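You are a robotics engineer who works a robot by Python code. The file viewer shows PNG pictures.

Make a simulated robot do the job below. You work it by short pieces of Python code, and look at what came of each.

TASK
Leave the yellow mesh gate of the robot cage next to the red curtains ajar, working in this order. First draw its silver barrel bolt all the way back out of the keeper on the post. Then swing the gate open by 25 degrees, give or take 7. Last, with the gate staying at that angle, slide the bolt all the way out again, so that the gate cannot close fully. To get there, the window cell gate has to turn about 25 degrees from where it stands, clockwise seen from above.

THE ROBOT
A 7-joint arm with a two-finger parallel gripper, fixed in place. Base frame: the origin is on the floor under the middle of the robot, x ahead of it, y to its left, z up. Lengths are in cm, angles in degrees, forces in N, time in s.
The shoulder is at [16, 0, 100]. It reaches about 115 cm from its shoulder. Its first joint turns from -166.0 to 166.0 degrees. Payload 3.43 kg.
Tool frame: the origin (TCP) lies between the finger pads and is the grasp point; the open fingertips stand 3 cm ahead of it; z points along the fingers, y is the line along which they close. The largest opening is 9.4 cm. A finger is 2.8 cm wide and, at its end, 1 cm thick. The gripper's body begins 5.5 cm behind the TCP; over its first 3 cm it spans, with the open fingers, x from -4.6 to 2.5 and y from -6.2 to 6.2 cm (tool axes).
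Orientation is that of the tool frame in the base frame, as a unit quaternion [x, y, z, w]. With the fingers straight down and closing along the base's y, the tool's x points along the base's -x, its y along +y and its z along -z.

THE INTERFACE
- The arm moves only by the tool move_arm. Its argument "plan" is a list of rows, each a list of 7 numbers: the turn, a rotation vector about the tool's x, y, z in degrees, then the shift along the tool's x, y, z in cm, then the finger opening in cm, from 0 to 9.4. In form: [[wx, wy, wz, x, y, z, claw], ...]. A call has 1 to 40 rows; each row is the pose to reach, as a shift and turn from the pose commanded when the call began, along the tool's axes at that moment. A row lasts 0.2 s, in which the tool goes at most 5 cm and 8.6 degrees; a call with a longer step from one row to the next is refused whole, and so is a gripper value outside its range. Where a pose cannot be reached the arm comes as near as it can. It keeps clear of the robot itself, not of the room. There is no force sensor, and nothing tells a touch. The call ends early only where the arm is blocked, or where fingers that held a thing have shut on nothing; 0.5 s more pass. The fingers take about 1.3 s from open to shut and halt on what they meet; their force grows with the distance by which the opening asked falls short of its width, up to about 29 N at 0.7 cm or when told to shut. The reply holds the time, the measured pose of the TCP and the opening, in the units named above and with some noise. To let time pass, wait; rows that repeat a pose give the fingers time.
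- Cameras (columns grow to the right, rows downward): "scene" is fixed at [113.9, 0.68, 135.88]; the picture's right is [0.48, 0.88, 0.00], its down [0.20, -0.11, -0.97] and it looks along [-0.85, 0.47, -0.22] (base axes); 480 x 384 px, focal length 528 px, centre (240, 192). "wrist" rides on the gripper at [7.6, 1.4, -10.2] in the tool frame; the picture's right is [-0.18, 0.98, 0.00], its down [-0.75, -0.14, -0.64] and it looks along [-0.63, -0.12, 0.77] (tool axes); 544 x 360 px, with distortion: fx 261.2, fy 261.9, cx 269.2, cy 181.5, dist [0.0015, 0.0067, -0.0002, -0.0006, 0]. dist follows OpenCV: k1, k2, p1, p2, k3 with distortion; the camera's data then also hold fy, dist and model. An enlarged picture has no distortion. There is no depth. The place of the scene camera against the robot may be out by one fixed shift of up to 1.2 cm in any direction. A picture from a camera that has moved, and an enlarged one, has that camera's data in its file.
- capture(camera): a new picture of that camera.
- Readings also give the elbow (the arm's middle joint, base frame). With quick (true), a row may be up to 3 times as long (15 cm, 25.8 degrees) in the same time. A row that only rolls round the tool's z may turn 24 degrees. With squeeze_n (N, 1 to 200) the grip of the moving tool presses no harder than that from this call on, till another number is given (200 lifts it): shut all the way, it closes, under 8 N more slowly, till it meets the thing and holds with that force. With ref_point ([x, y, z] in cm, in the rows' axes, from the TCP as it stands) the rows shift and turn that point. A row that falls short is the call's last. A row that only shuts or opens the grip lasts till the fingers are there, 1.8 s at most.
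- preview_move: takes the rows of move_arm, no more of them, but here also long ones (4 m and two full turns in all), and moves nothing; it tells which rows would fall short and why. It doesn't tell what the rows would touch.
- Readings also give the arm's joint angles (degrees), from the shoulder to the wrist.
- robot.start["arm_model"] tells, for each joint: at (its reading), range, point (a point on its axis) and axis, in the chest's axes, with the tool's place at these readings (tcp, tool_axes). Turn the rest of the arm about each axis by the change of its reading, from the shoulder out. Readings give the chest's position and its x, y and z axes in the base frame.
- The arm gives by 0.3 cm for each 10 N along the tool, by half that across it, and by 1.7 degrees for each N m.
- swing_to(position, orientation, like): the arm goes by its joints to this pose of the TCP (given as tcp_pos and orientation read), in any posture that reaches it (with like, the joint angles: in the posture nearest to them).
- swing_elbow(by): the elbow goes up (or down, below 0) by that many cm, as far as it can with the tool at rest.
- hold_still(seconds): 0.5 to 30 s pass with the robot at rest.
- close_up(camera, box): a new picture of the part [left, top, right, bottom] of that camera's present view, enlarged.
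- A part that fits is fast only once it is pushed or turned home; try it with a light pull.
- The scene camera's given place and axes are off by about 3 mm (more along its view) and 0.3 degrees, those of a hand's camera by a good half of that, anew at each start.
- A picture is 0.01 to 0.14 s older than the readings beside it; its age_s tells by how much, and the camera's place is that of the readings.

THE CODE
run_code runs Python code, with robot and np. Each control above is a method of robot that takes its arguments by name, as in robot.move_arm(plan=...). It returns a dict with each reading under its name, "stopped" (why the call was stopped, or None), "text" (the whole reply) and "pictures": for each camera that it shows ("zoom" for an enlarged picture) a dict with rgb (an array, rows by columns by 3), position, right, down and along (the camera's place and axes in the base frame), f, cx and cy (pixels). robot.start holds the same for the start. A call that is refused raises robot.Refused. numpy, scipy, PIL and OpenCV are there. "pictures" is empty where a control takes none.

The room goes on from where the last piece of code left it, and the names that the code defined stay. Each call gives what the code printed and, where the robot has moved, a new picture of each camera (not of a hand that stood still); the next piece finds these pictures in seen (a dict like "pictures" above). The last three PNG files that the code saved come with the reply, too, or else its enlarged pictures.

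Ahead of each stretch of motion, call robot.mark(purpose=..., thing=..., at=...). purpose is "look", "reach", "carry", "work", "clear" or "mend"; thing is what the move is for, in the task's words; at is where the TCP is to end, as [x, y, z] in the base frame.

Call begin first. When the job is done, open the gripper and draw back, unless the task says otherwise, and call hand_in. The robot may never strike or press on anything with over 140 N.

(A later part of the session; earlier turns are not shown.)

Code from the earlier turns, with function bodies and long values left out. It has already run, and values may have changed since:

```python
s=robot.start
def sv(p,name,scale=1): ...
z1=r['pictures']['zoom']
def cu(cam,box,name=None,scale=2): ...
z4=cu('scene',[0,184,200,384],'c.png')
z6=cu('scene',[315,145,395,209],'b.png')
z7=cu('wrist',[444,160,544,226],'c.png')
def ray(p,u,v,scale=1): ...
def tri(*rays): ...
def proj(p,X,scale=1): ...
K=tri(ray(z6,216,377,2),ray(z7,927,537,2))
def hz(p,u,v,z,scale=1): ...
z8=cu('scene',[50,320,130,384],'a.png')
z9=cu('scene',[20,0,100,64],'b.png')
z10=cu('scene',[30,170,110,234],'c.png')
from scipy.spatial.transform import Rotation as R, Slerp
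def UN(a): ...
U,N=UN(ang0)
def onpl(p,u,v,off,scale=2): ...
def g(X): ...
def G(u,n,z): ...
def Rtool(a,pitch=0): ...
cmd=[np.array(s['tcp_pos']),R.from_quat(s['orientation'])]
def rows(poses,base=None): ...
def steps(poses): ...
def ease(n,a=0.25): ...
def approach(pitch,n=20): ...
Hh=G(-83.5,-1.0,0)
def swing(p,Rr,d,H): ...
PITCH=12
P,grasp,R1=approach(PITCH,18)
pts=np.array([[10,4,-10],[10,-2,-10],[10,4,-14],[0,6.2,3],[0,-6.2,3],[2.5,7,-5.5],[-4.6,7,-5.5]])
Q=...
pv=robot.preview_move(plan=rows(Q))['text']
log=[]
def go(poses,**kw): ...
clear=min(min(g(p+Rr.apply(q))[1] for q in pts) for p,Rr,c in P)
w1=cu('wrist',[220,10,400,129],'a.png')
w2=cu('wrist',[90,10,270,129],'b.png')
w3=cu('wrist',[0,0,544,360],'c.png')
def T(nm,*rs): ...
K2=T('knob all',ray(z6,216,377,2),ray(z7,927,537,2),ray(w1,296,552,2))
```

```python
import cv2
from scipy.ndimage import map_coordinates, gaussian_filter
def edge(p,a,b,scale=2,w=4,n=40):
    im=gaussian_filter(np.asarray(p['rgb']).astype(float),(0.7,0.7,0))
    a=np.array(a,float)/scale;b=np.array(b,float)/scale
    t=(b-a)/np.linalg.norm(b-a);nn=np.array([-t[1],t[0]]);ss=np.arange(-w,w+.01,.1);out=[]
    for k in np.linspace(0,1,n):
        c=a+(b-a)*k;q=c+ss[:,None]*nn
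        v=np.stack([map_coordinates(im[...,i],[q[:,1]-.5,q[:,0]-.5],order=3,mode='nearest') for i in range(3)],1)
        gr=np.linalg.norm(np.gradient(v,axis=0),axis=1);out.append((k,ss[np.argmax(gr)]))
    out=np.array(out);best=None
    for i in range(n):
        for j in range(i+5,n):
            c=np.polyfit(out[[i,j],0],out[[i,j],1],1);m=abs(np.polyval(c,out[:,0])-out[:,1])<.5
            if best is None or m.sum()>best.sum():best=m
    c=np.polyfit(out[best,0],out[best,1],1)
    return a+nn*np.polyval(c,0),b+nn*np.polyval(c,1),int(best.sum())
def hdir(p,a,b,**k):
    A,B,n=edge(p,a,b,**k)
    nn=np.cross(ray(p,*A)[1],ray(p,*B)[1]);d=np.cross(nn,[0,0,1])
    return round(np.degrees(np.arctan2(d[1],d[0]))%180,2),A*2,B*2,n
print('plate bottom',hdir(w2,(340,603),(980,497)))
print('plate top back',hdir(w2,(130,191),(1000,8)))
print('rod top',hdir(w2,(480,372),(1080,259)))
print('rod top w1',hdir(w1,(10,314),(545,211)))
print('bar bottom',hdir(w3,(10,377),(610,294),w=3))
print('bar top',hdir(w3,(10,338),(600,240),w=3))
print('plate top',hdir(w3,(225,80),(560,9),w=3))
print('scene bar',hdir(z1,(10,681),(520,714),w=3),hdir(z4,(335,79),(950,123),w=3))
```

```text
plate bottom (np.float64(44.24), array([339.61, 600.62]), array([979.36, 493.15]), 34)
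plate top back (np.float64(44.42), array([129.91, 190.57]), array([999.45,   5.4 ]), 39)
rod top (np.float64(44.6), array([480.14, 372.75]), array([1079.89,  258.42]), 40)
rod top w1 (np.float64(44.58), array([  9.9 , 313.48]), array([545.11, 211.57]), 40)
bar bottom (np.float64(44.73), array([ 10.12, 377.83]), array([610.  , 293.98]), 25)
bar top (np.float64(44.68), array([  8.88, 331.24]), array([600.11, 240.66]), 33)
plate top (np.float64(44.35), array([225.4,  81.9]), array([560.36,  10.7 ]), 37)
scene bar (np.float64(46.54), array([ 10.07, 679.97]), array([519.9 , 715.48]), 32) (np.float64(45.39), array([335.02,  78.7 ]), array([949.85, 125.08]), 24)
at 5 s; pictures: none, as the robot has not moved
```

```python
ang0=44.7; U,N=UN(ang0)
KF=np.array([12.42,83.05,110.31])
O=KF+U*4.65-N*8.6; O[2]=0
print('O',O)
for nm,p,u,v,off in [('stileL left',z8,452,384,0),('stileL right',z8,528,384,0),('postL l',z9,160,450,1.5),('postL r',z9,325,300,1.5),('bar top L',z10,655,312,0),('bar top R',z1,525,645,0)]:
    X=onpl(p,u,v,off);print(nm,X,g(X))
R1=Rtool(ang0,PITCH)
grasp=KF-N*0.75+np.array([0,0,0.05])
p0,R0=cmd[0].copy(),cmd[1]; sl=Slerp([0,1],R.concatenate([R0,R1]))
P=[(p0+(grasp-p0)*t,sl(min(1,t*1.3)),5.5-1.3*t) for t in ease(5)]+[(grasp,R1,0)]
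robot.mark(purpose='reach',thing='knob of the silver barrel bolt',at=grasp.tolist())
r=go(P)
w4=cu('wrist',[0,0,544,360],'a.png')
```

```text
O [ 9.68 92.43  0.  ]
stileL left [-50.17  33.21  44.67] [-84.2    0.    44.67]
stileL right [-48.46  34.91  45.06] [-81.78  -0.    45.06]
postL l [-56.05  25.28 145.47] [-93.95   1.5  145.47]
postL r [-52.49  28.81 148.86] [-88.94   1.5  148.86]
bar top L [-48.15  35.21  98.27] [-81.35  -0.    98.27]
bar top R [ 8.52 91.29 98.93] [-1.62 -0.   98.93]
time: 6.8
tcp_pos: [11.75, 83.57, 110.45]
orientation: [0.298, 0.717, 0.24, -0.582]
grip_width: 2.35
joint angles: [-85.5, 35.5, -5.4, 91.8, 105.2, 56.1, 53.3]
elbow: [19.11, 32.25, 138.37]
joints allow a turn about the tool's z of: [120.0, -230.0]
chest position: [15.94, -0.06, 99.9]
chest axes: [[1.0, 0.0, -0.0002], [0.0, 1.0, 0.0001], [0.0002, -0.0001, 1.0]] 
stopped: None
cmd [ 11.89  83.58 110.36] err [-0.14 -0.01  0.09] rot err [0.31 0.07 0.09]
at 7 s; pictures: scene, wrist, a.png
```

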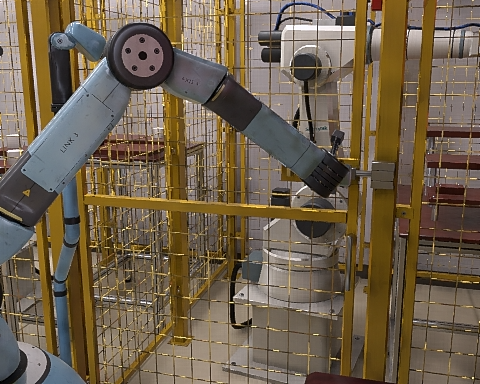

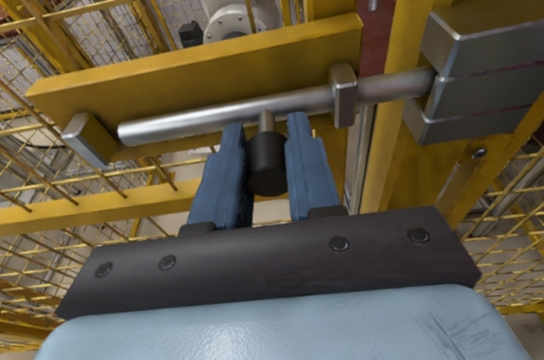

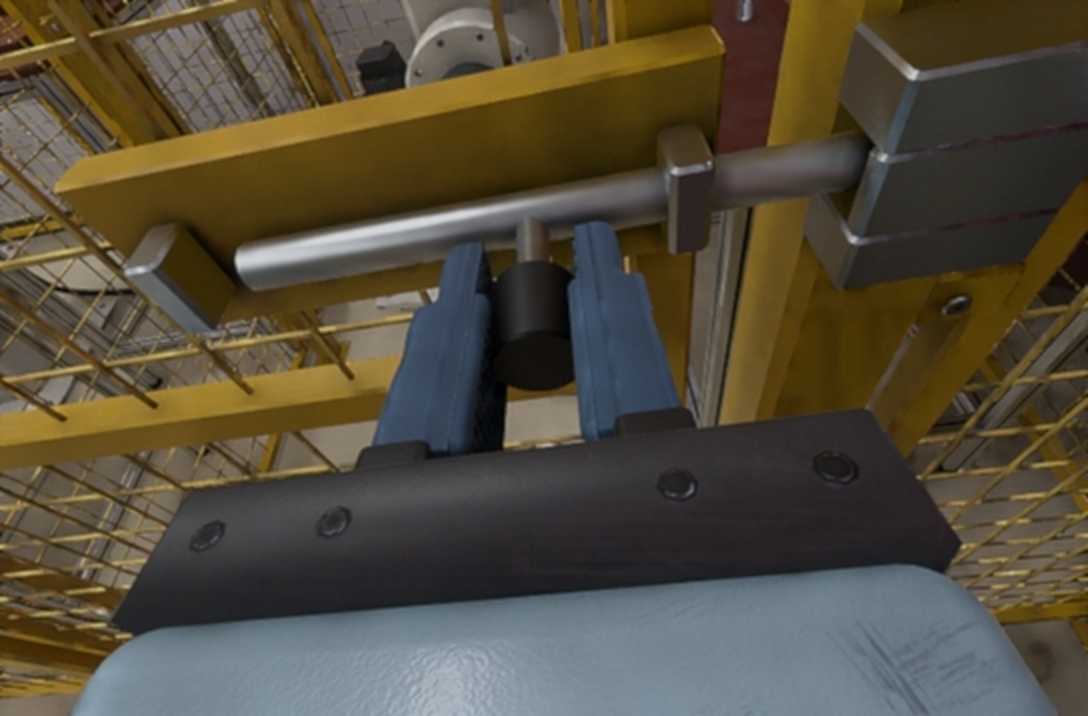

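```python
robot.mark(purpose='work',thing='silver barrel bolt, drawn back out of the keeper',at=(grasp-U*2.6).tolist())
r=go([(grasp-U*2.6*t,R1,0) for t in ease(3)])
def rep(r): 
    e=np.array(r['tcp_pos'])-cmd[0]; print('err tool',cmd[1].inv().apply(e))
rep(r)
w5=cu('wrist',[0,0,544,360],'a.png')
```

```text
time: 7.8
tcp_pos: [10.06, 81.87, 110.53]
orientation: [0.298, 0.717, 0.24, -0.583]
grip_width: 2.35
joint angles: [-86.3, 33.5, -4.5, 95.4, 107.1, 55.0, 50.7]
elbow: [18.37, 31.13, 139.3]
joints allow a turn about the tool's z of: [120.0, -230.0]
chest position: [15.96, -0.03, 99.9]
chest axes: [[1.0, 0.0, -0.0004], [0.0, 1.0, -0.0002], [0.0004, 0.0002, 1.0]] 
stopped: None
cmd [ 10.04  81.75 110.36] err [0.02 0.12 0.17] rot err [0.35 0.15 0.12]
err tool [0.18 0.09 0.03]
at 8 s; pictures: scene, wrist, a.png
```

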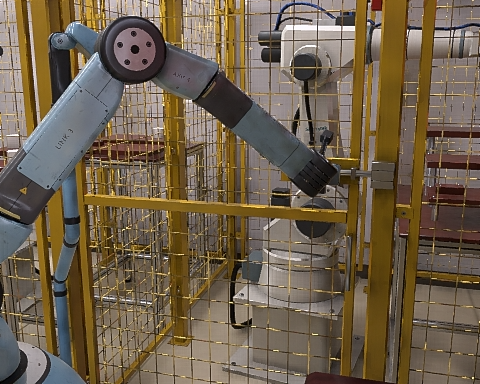

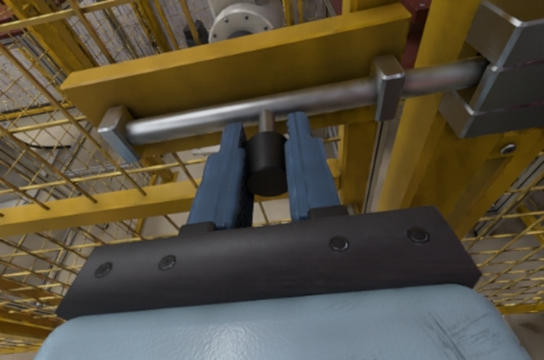

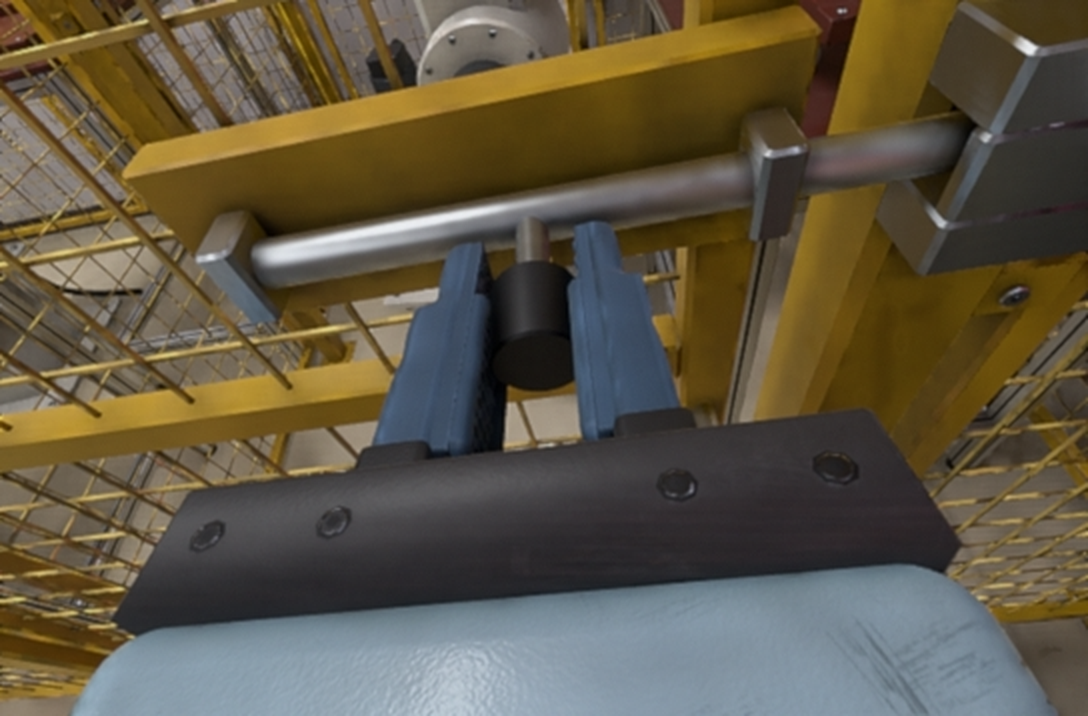

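```python
w6=cu('wrist',[420,40,520,106],'a.png')
z11=cu('scene',[315,145,395,209],'b.png')
print(g(onpl(w5,960,150,3.0)), g(onpl(w5,778,152,4.45)), g(onpl(w4,690,170,4.45)),g(onpl(w3,642,80,4.45)))
```

```text
[  5.28   3.   109.81] [ -0.46   4.45 111.79] [ -0.32   4.45 112.08] [ -0.14   4.45 112.02]
at 8 s; pictures: a.png, b.png
```

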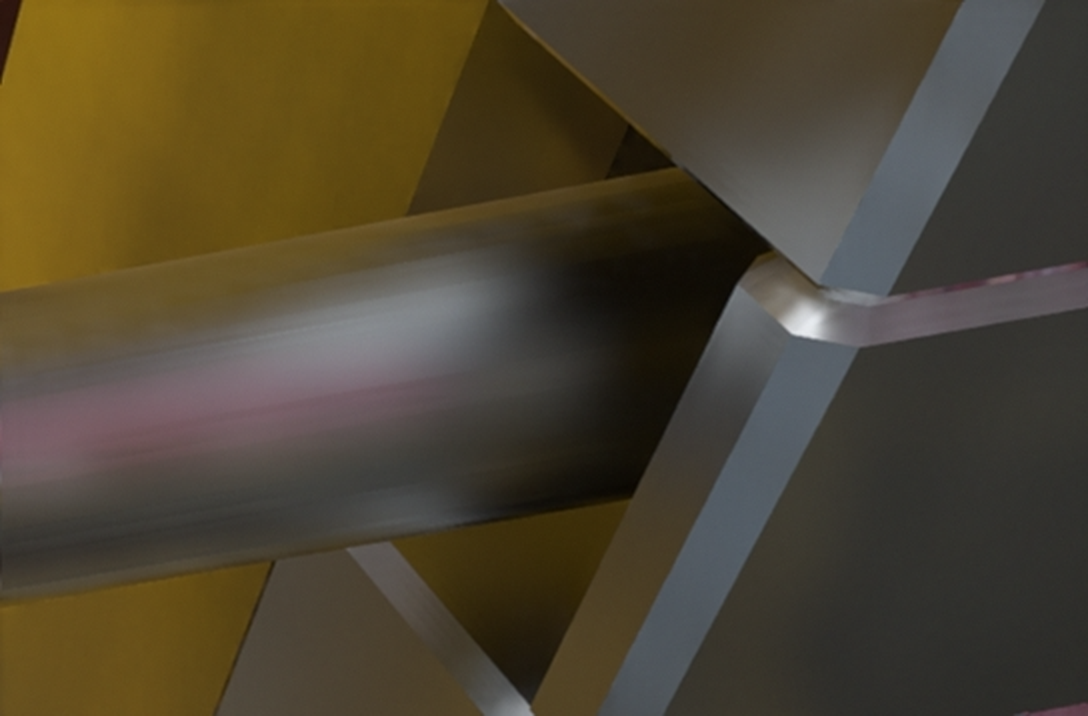

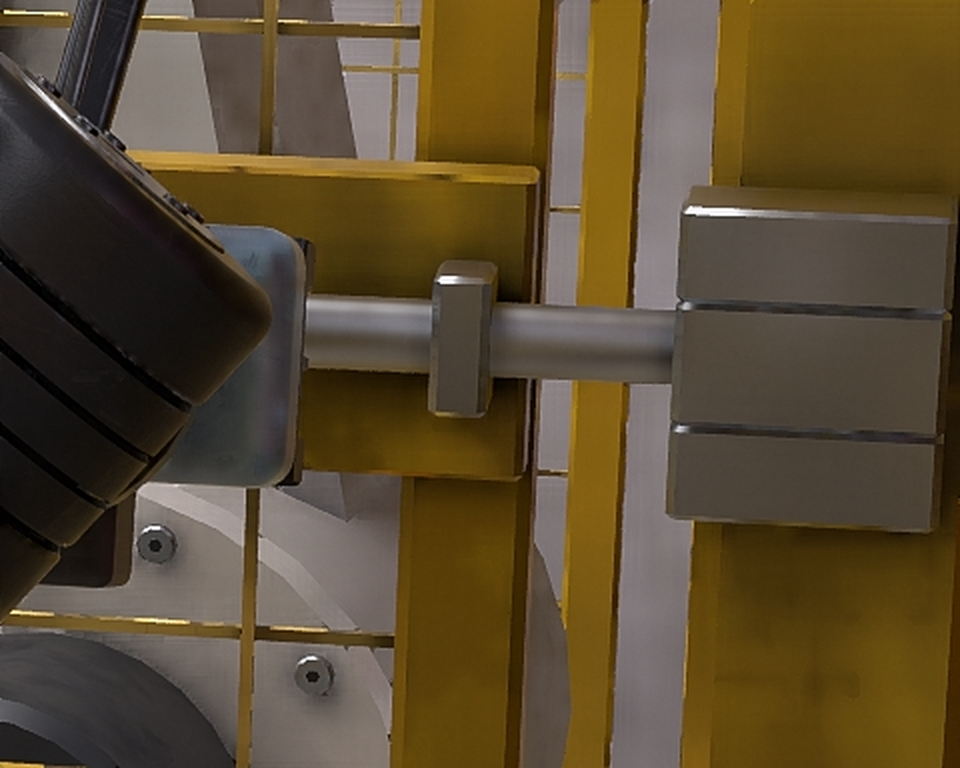

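```python
trav=2.6
def slide(to,n):
    global trav
    r=go([(grasp-U*(trav+(to-trav)*t),R1,0) for t in ease(n)]); trav=to; rep(r); return r
robot.mark(purpose='work',thing='silver barrel bolt, drawn back out of the keeper',at=(grasp-U*4.9).tolist())
r=slide(4.9,3)
w7=cu('wrist',[0,0,544,360],'a.png')
z12=cu('scene',[315,145,395,209],'b.png')
```

```text
time: 8.8
tcp_pos: [8.47, 80.15, 110.46]
orientation: [0.299, 0.717, 0.241, -0.582]
grip_width: 2.35
joint angles: [-87.1, 31.7, -3.8, 98.6, 108.8, 54.1, 48.6]
elbow: [17.66, 29.75, 140.08]
joints allow a turn about the tool's z of: [120.0, -220.0]
chest position: [15.96, -0.03, 99.9]
chest axes: [[1.0, 0.0, -0.0004], [0.0, 1.0, -0.0002], [0.0004, 0.0002, 1.0]] 
stopped: None
cmd [  8.41  80.14 110.36] err [0.06 0.01 0.1 ] rot err [0.17 0.08 0.11]
err tool [ 0.09  0.05 -0.05]
at 9 s; pictures: scene, wrist, a.png, b.png
```

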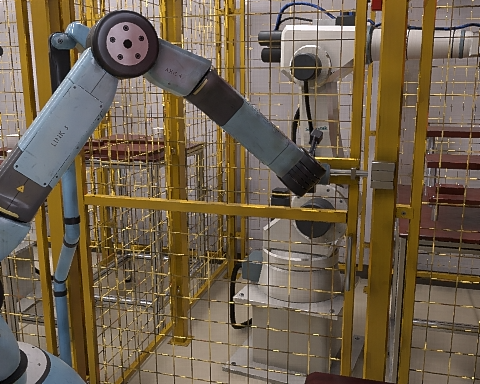

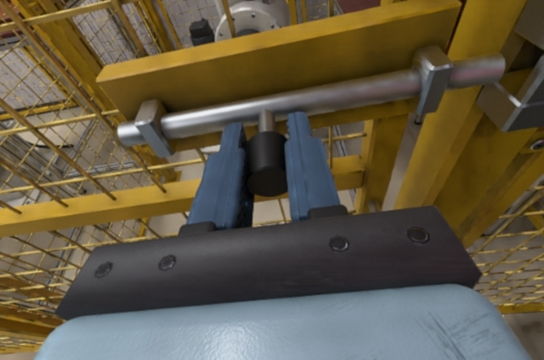

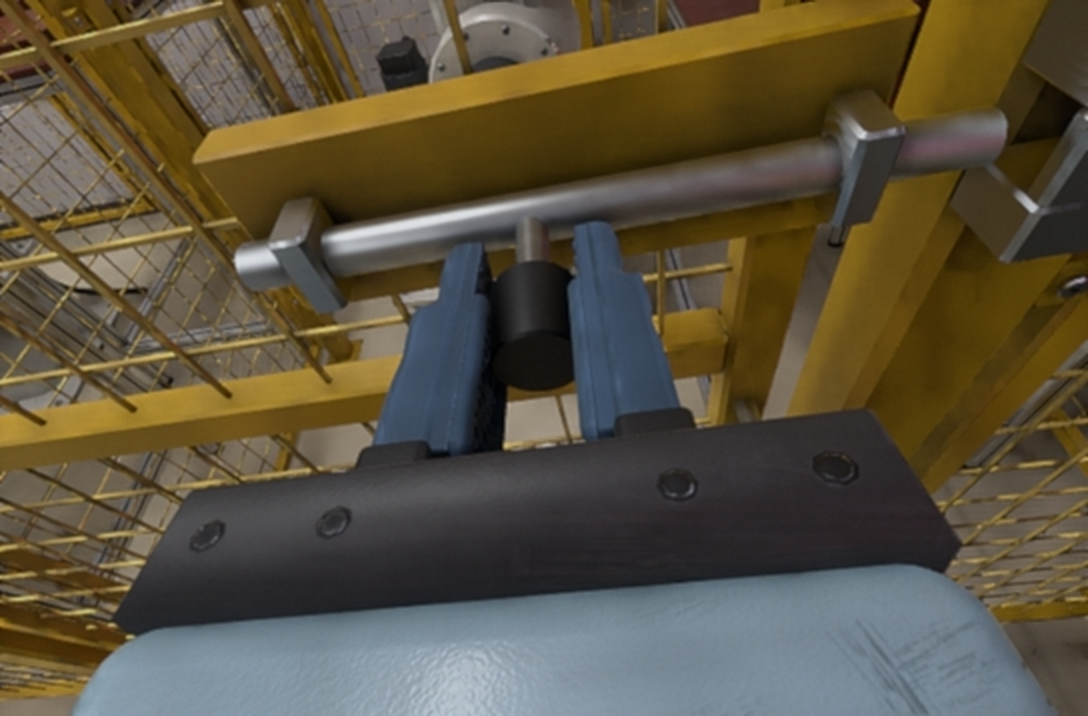

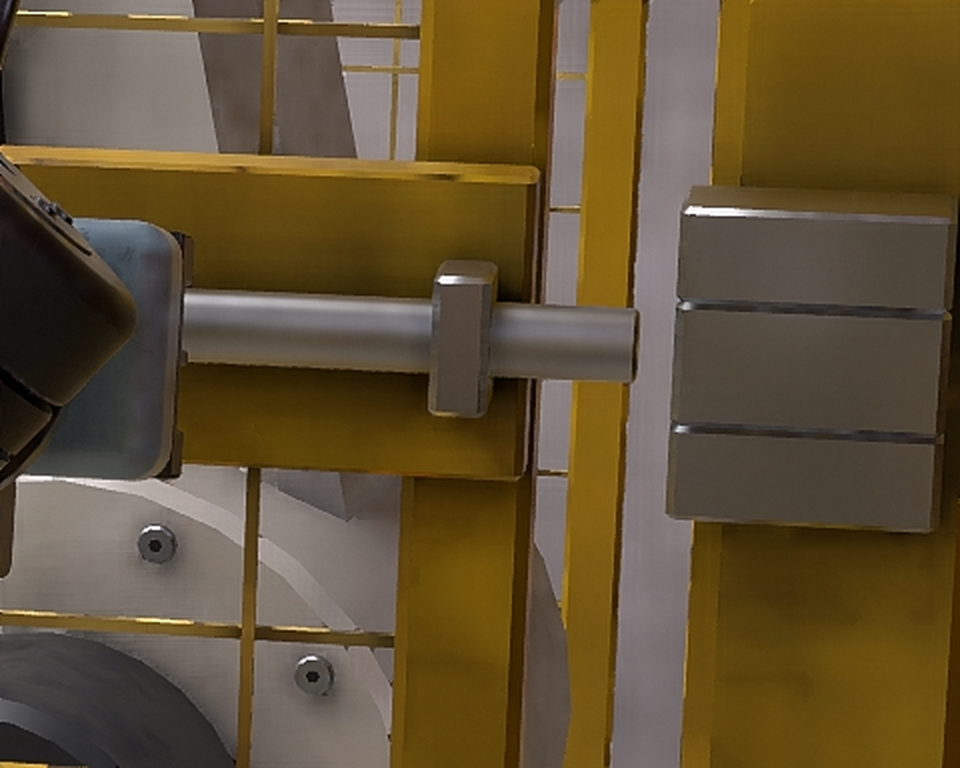

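```python
robot.mark(purpose='work',thing='silver barrel bolt, drawn back to its stop',at=(grasp-U*5.8).tolist())
r=slide(5.8,2)
w8=cu('wrist',[0,0,544,360],'a.png')
z13=cu('scene',[315,145,395,209],'b.png')
print(g(onpl(z12,636,345,3.0)))
```

```text
time: 9.5
tcp_pos: [8.02, 79.65, 110.31]
orientation: [0.299, 0.717, 0.241, -0.582]
grip_width: 2.35
joint angles: [-87.3, 31.2, -3.5, 99.6, 109.3, 53.8, 48.0]
elbow: [17.55, 29.8, 140.37]
joints allow a turn about the tool's z of: [130.0, -220.0]
chest position: [15.97, -0.03, 99.9]
chest axes: [[1.0, 0.0, -0.0005], [0.0, 1.0, -0.0001], [0.0005, 0.0001, 1.0]] 
stopped: None
cmd [  7.77  79.5  110.36] err [ 0.25  0.15 -0.05] rot err [0.17 0.08 0.11]
err tool [-0.06  0.28 -0.06]
[  3.51   3.   110.45]
at 10 s; pictures: scene, wrist, a.png, b.png
```

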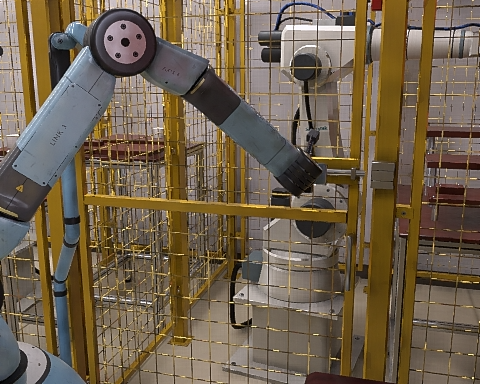

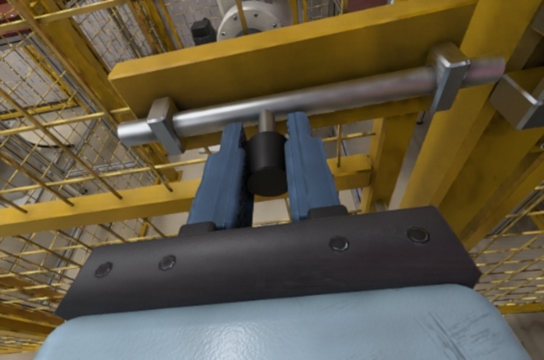

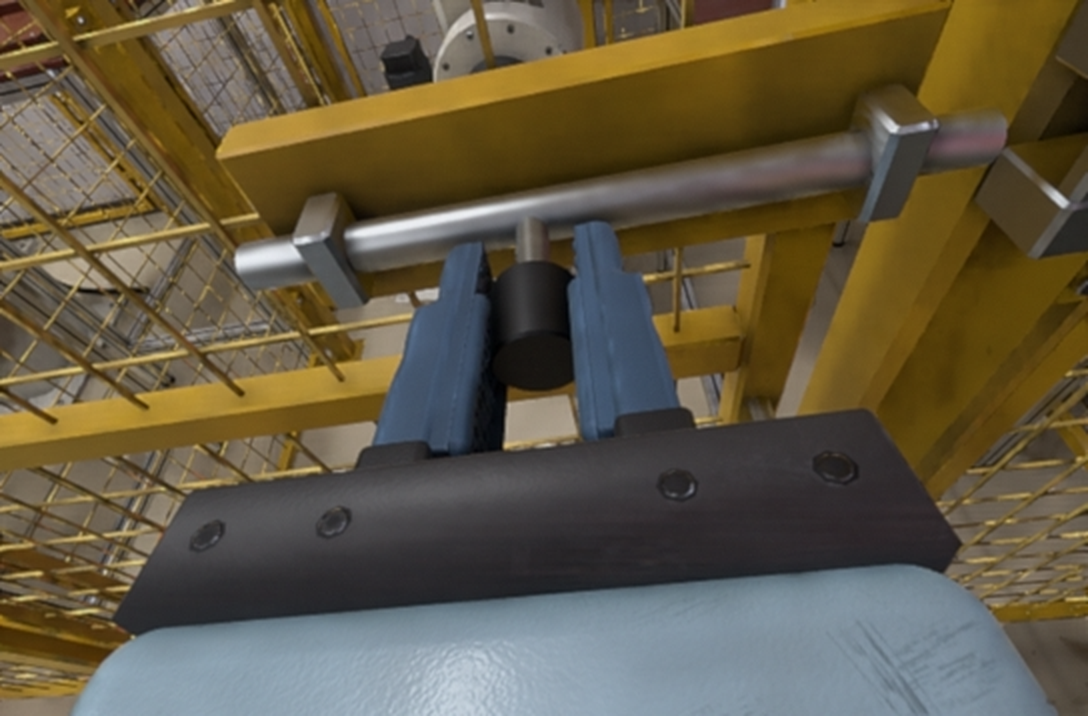

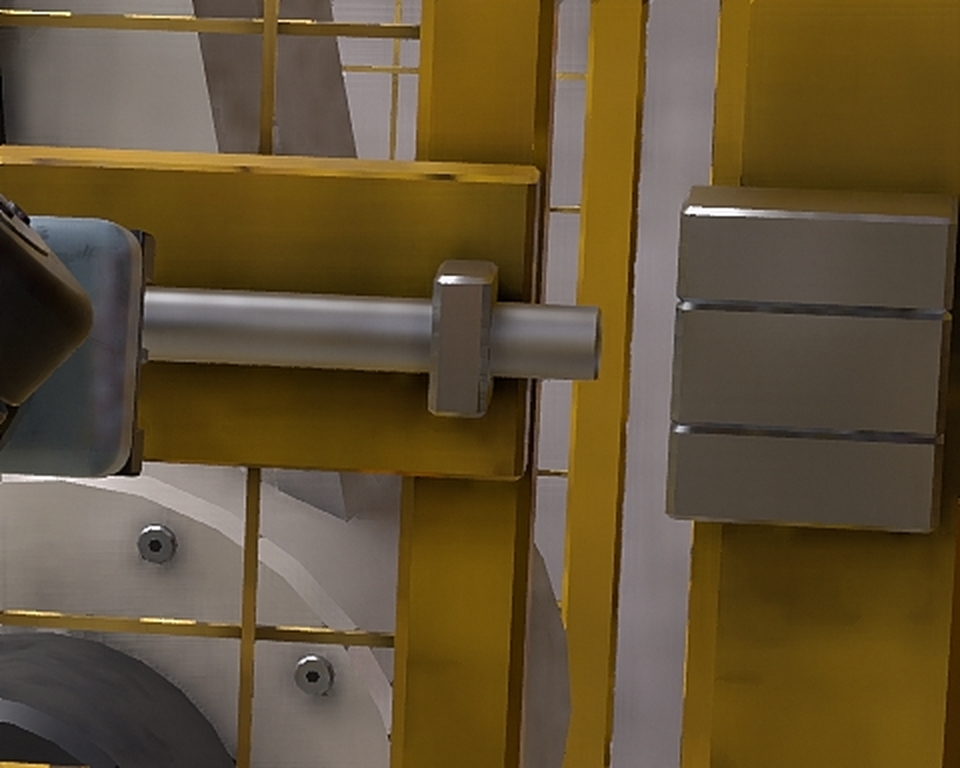

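```python
robot.mark(purpose='work',thing='silver barrel bolt, drawn back to its stop',at=(grasp-U*6.3).tolist())
r=slide(6.3,2)
w9=cu('wrist',[0,0,544,360],'a.png')
z14=cu('scene',[315,145,395,209],'b.png')
print(g(onpl(z13,599,345,3.0)))
```

```text
time: 10.1
tcp_pos: [7.66, 79.29, 110.48]
orientation: [0.3, 0.717, 0.241, -0.581]
grip_width: 2.35
joint angles: [-87.4, 30.8, -3.3, 100.2, 109.7, 53.6, 47.6]
elbow: [17.52, 29.07, 140.52]
joints allow a turn about the tool's z of: [130.0, -220.0]
chest position: [15.96, -0.03, 99.9]
chest axes: [[1.0, 0.0, -0.0004], [0.0, 1.0, -0.0003], [0.0004, 0.0003, 1.0]] 
stopped: None
cmd [  7.41  79.15 110.36] err [0.25 0.14 0.12] rot err [ 0.06 -0.03  0.16]
err tool [ 0.1   0.27 -0.1 ]
[  2.75   3.   110.41]
at 10 s; pictures: scene, wrist, a.png, b.png
```

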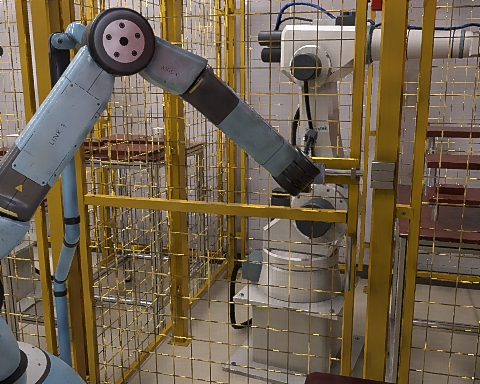

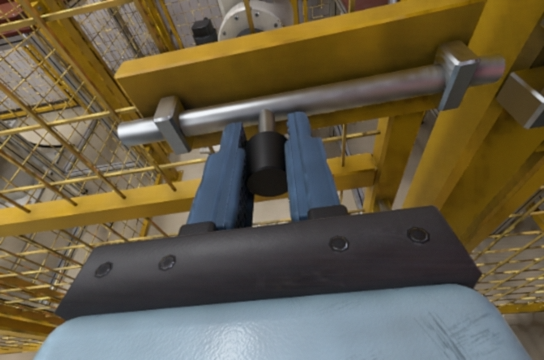

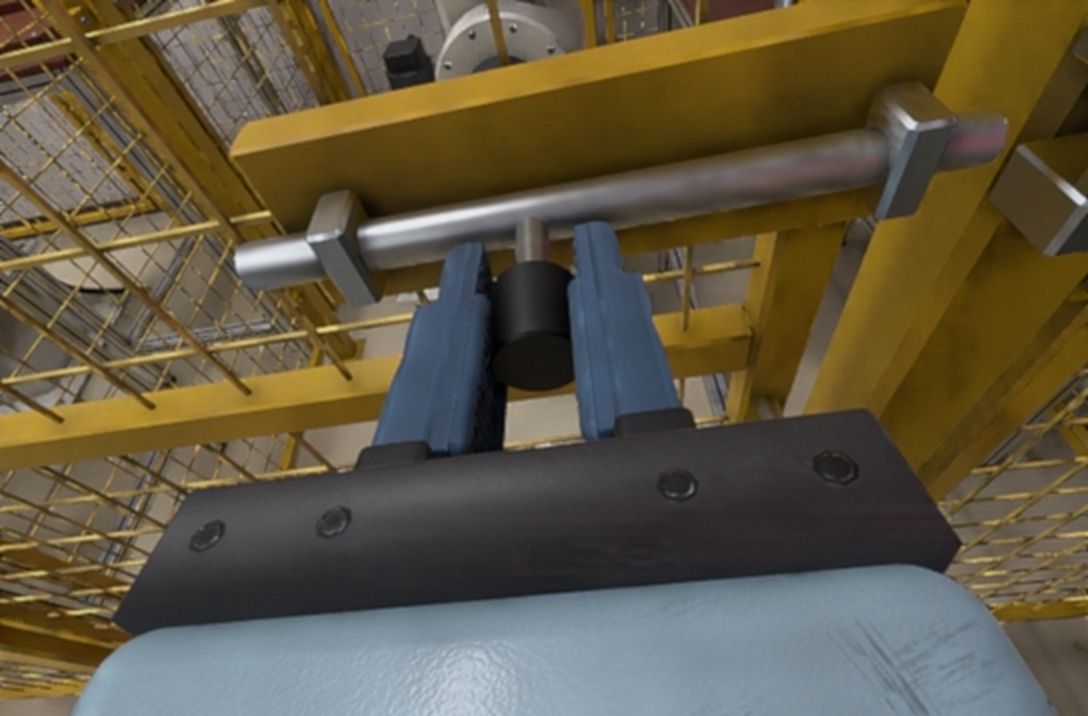

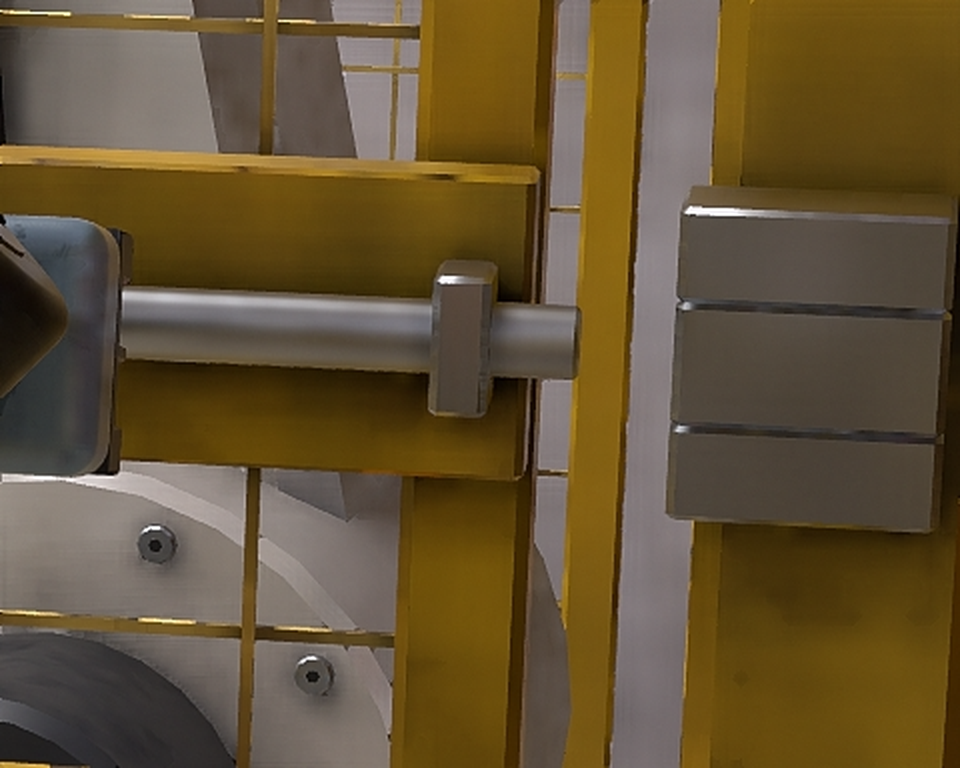

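```python
robot.mark(purpose='work',thing='silver barrel bolt, drawn back to its stop',at=(grasp-U*7.2).tolist())
r=slide(7.2,2)
w10=cu('wrist',[0,0,544,360],'a.png')
z15=cu('scene',[315,145,395,209],'b.png')
print(g(onpl(z14,579,345,3.0)))
```

```text
time: 10.9
tcp_pos: [7.77, 79.18, 110.47]
orientation: [0.301, 0.716, 0.243, -0.582]
grip_width: 2.35
joint angles: [-88.5, 30.4, -4.8, 100.9, 110.4, 54.0, 47.3]
elbow: [17.03, 28.9, 140.87]
joints allow a turn about the tool's z of: [130.0, -220.0]
chest position: [16.12, 0.1, 99.92]
chest axes: [[1.0, 0.0, -0.0012], [0.0, 1.0, -0.0008], [0.0012, 0.0008, 1.0]] 
stopped: None
cmd [  6.77  78.52 110.36] err [1.   0.66 0.11] rot err [-0.16  0.15  0.17]
err tool [ 0.06  1.17 -0.25]
[  2.33   3.   110.39]
at 11 s; pictures: scene, wrist, a.png, b.png
```

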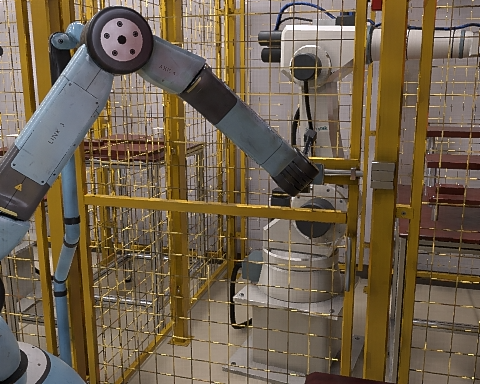

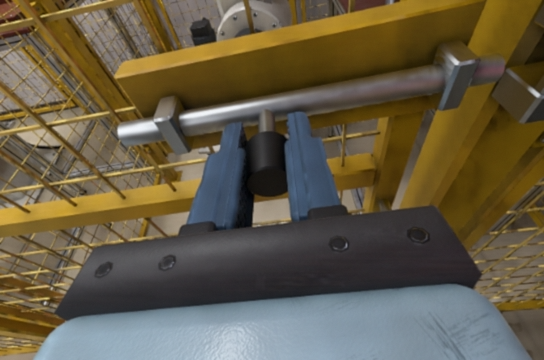

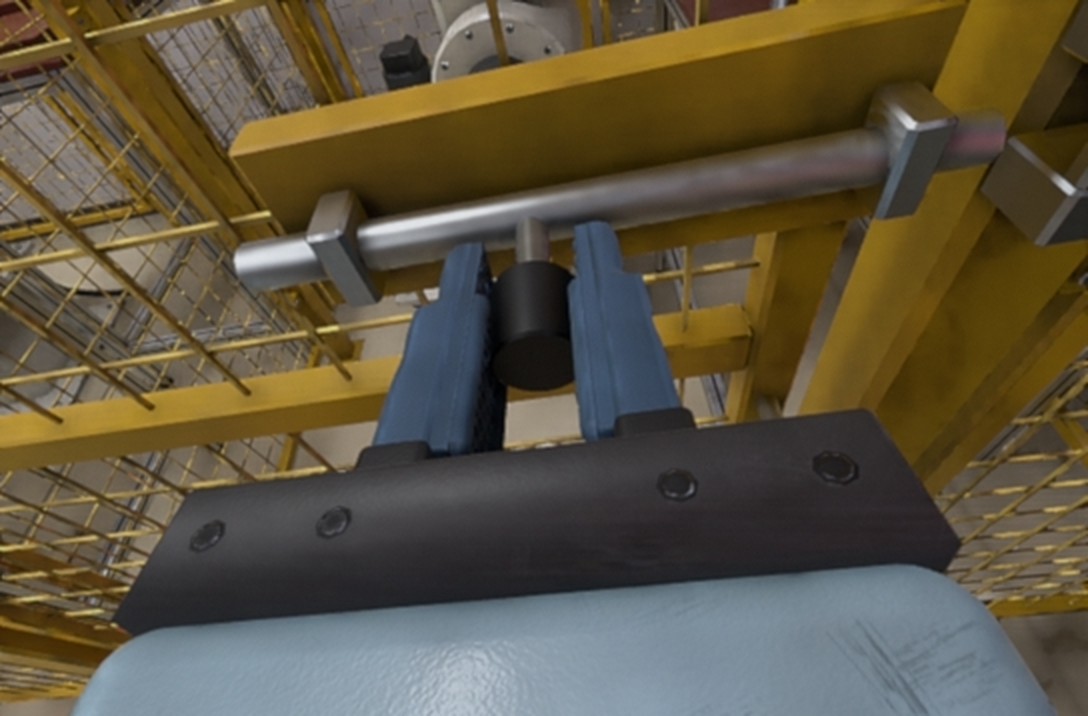

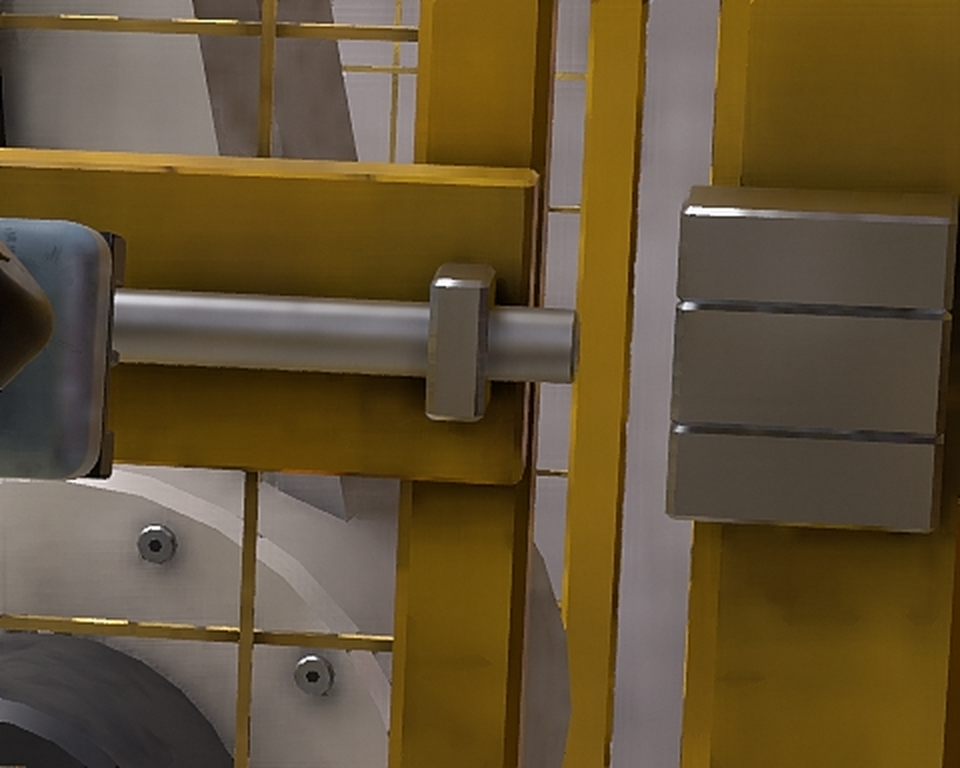

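```python
W0=s['pictures']['wrist']
print('base plate',hz(W0,247,111,0),hz(W0,219,0,0))
Hh=G(-85,-1.0,0); print('hinge',Hh)
P=[]
for i,t in enumerate(ease(7)):
    P.append((*swing(grasp-U*6.1,R1,10*t,Hh),0))
trav=6.1
print(steps(P))
robot.mark(purpose='work',thing='yellow mesh gate, swung open',at=P[-1][0].tolist())
r=go(P);rep(r)
w11=cu('wrist',[0,0,544,360],'a.png')
z16=cu('scene',[50,320,130,384],'b.png')
```

```text
base plate [37.22 25.56  0.  ] [-15.07  25.75   0.  ]
hinge [-51.45  33.36   0.  ]
(np.float64(2.485751805185544), np.float64(1.904761904761907))
time: 12.7
tcp_pos: [14.55, 68.48, 110.4]
orientation: [0.359, 0.688, 0.292, -0.559]
grip_width: 2.35
joint angles: [-85.7, 19.9, -7.8, 119.6, 119.2, 55.2, 37.1]
elbow: [18.19, 20.86, 145.31]
joints allow a turn about the tool's z of: [140.0, -220.0]
chest position: [15.99, 0.09, 99.86]
chest axes: [[1.0, 0.0, -0.0004], [0.0, 1.0, -0.0001], [0.0004, 0.0001, 1.0]] 
stopped: None
cmd [ 14.64  68.35 110.36] err [-0.09  0.13  0.04] rot err [ 0.16  0.2  -0.06]
err tool [0.07 0.   0.15]
at 13 s; pictures: scene, wrist, a.png, b.png
```

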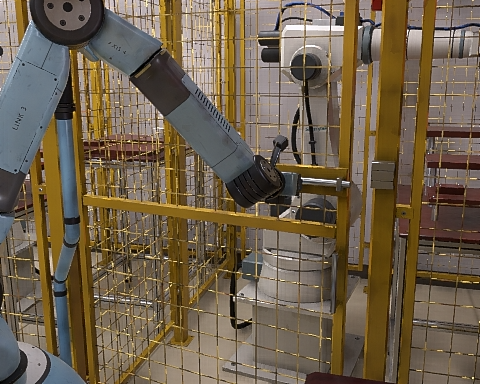

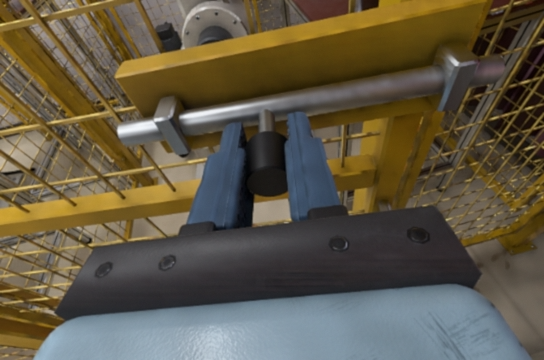

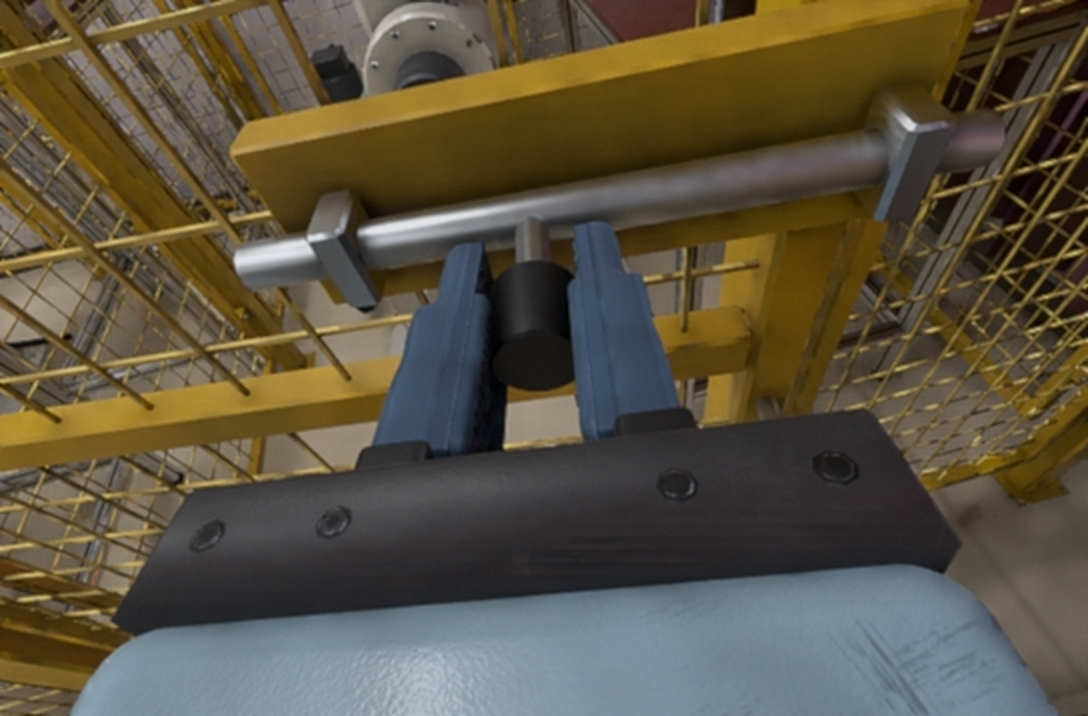

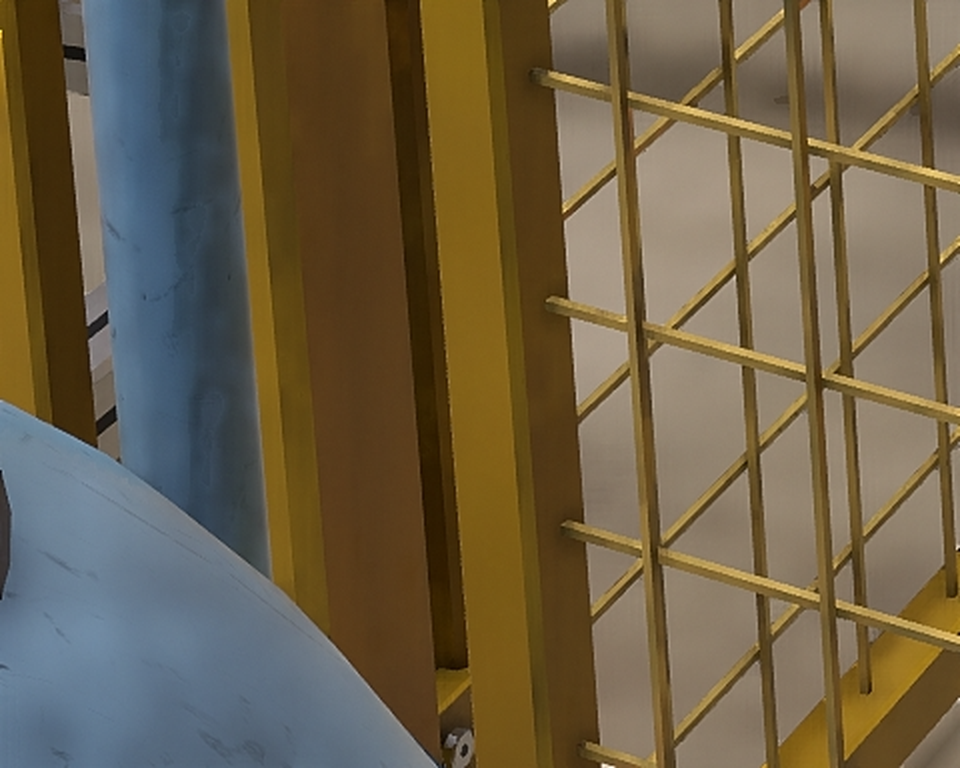

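```python
P=[(*swing(grasp-U*6.1,R1,10+15*t,Hh),0) for t in ease(10)]
Q=P+[(*swing(grasp+U*0.4,R1,25,Hh),0),(*swing(grasp+N*9+[0,0,3],R1,25,Hh),6)]
pv=robot.preview_move(plan=rows(Q))['text'];print(pv,steps(P))
if 'every row' in pv:
    robot.mark(purpose='work',thing='yellow mesh gate, swung open to 25 degrees',at=P[-1][0].tolist())
    r=go(P);rep(r)
    w12=cu('wrist',[0,0,544,360],'a.png')
    print('bar bottom',hdir(w12,(10,468),(370,420),w=3))
    print('plate top',hdir(w12,(255,121),(760,12),w=3), hdir(w9,(255,121),(760,12),w=3))
```

```text
every row is in reach (np.float64(2.610027075657812), np.float64(2.000000000000012))
time: 15.0
tcp_pos: [21.5, 50.13, 110.4]
orientation: [0.447, 0.634, 0.364, -0.515]
grip_width: 2.35
joint angles: [-79.3, 2.0, -10.7, 145.3, 128.7, 55.4, 25.6]
elbow: [17.73, 5.61, 149.38]
joints allow a turn about the tool's z of: [140.0, -190.0]
chest position: [15.98, 0.09, 99.86]
chest axes: [[1.0, 0.0, -0.0003], [0.0, 1.0, -0.0001], [0.0003, 0.0001, 1.0]] 
stopped: None
cmd [ 21.44  50.05 110.36] err [0.06 0.08 0.04] rot err [-0.14  0.22 -0.04]
err tool [0.05 0.08 0.04]
bar bottom (np.float64(19.39), array([ 10.14, 469.06]), array([370.15, 421.14]), 34)
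plate top (np.float64(19.17), array([254.7 , 119.59]), array([760.44,  14.03]), 39) (np.float64(44.66), array([254.97, 120.86]), array([760.02,  12.08]), 39)
at 15 s; pictures: scene, wrist, a.png
```

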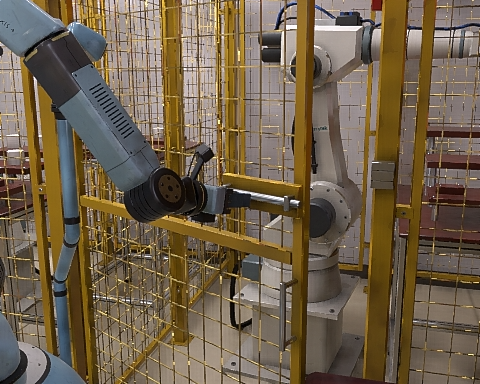

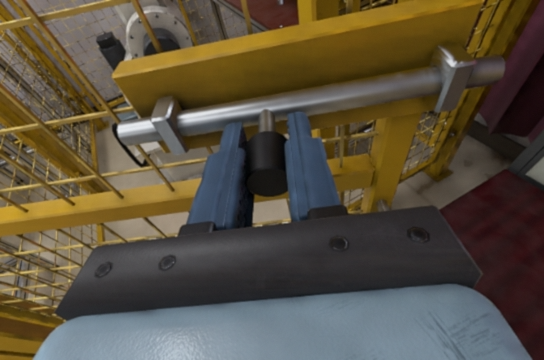

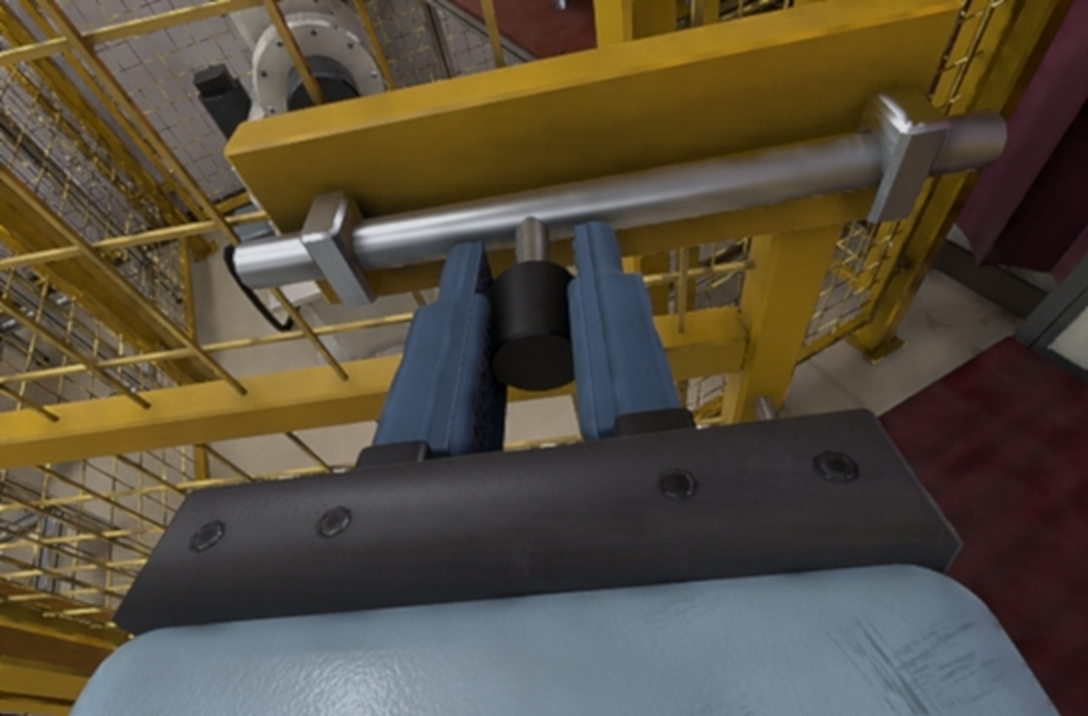

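```python
P=[(*swing(grasp+U*(-6.1+6.35*t),R1,25,Hh),0) for t in ease(6)]
robot.mark(purpose='work',thing='silver barrel bolt, slid all the way out',at=P[-1][0].tolist())
r=go(P);rep(r)
w13=cu('wrist',[0,0,544,360],'a.png')
z17=cu('scene',[210,140,350,252],'b.png')
```

```text
time: 16.7
tcp_pos: [26.95, 52.18, 110.42]
orientation: [0.446, 0.636, 0.362, -0.516]
grip_width: 2.35
joint angles: [-74.4, 6.3, -13.2, 140.0, 120.3, 59.0, 30.2]
elbow: [19.41, 8.94, 148.89]
joints allow a turn about the tool's z of: [140.0, -200.0]
chest position: [16.09, 0.0, 99.84]
chest axes: [[1.0, 0.0, 0.0003], [0.0, 1.0, 0.0001], [-0.0003, -0.0001, 1.0]] 
stopped: None
cmd [ 27.42  52.19 110.36] err [-0.47 -0.01  0.06] rot err [ 0.2   0.11 -0.05]
err tool [ 0.09 -0.45  0.13]
at 17 s; pictures: scene, wrist, a.png, b.png
```

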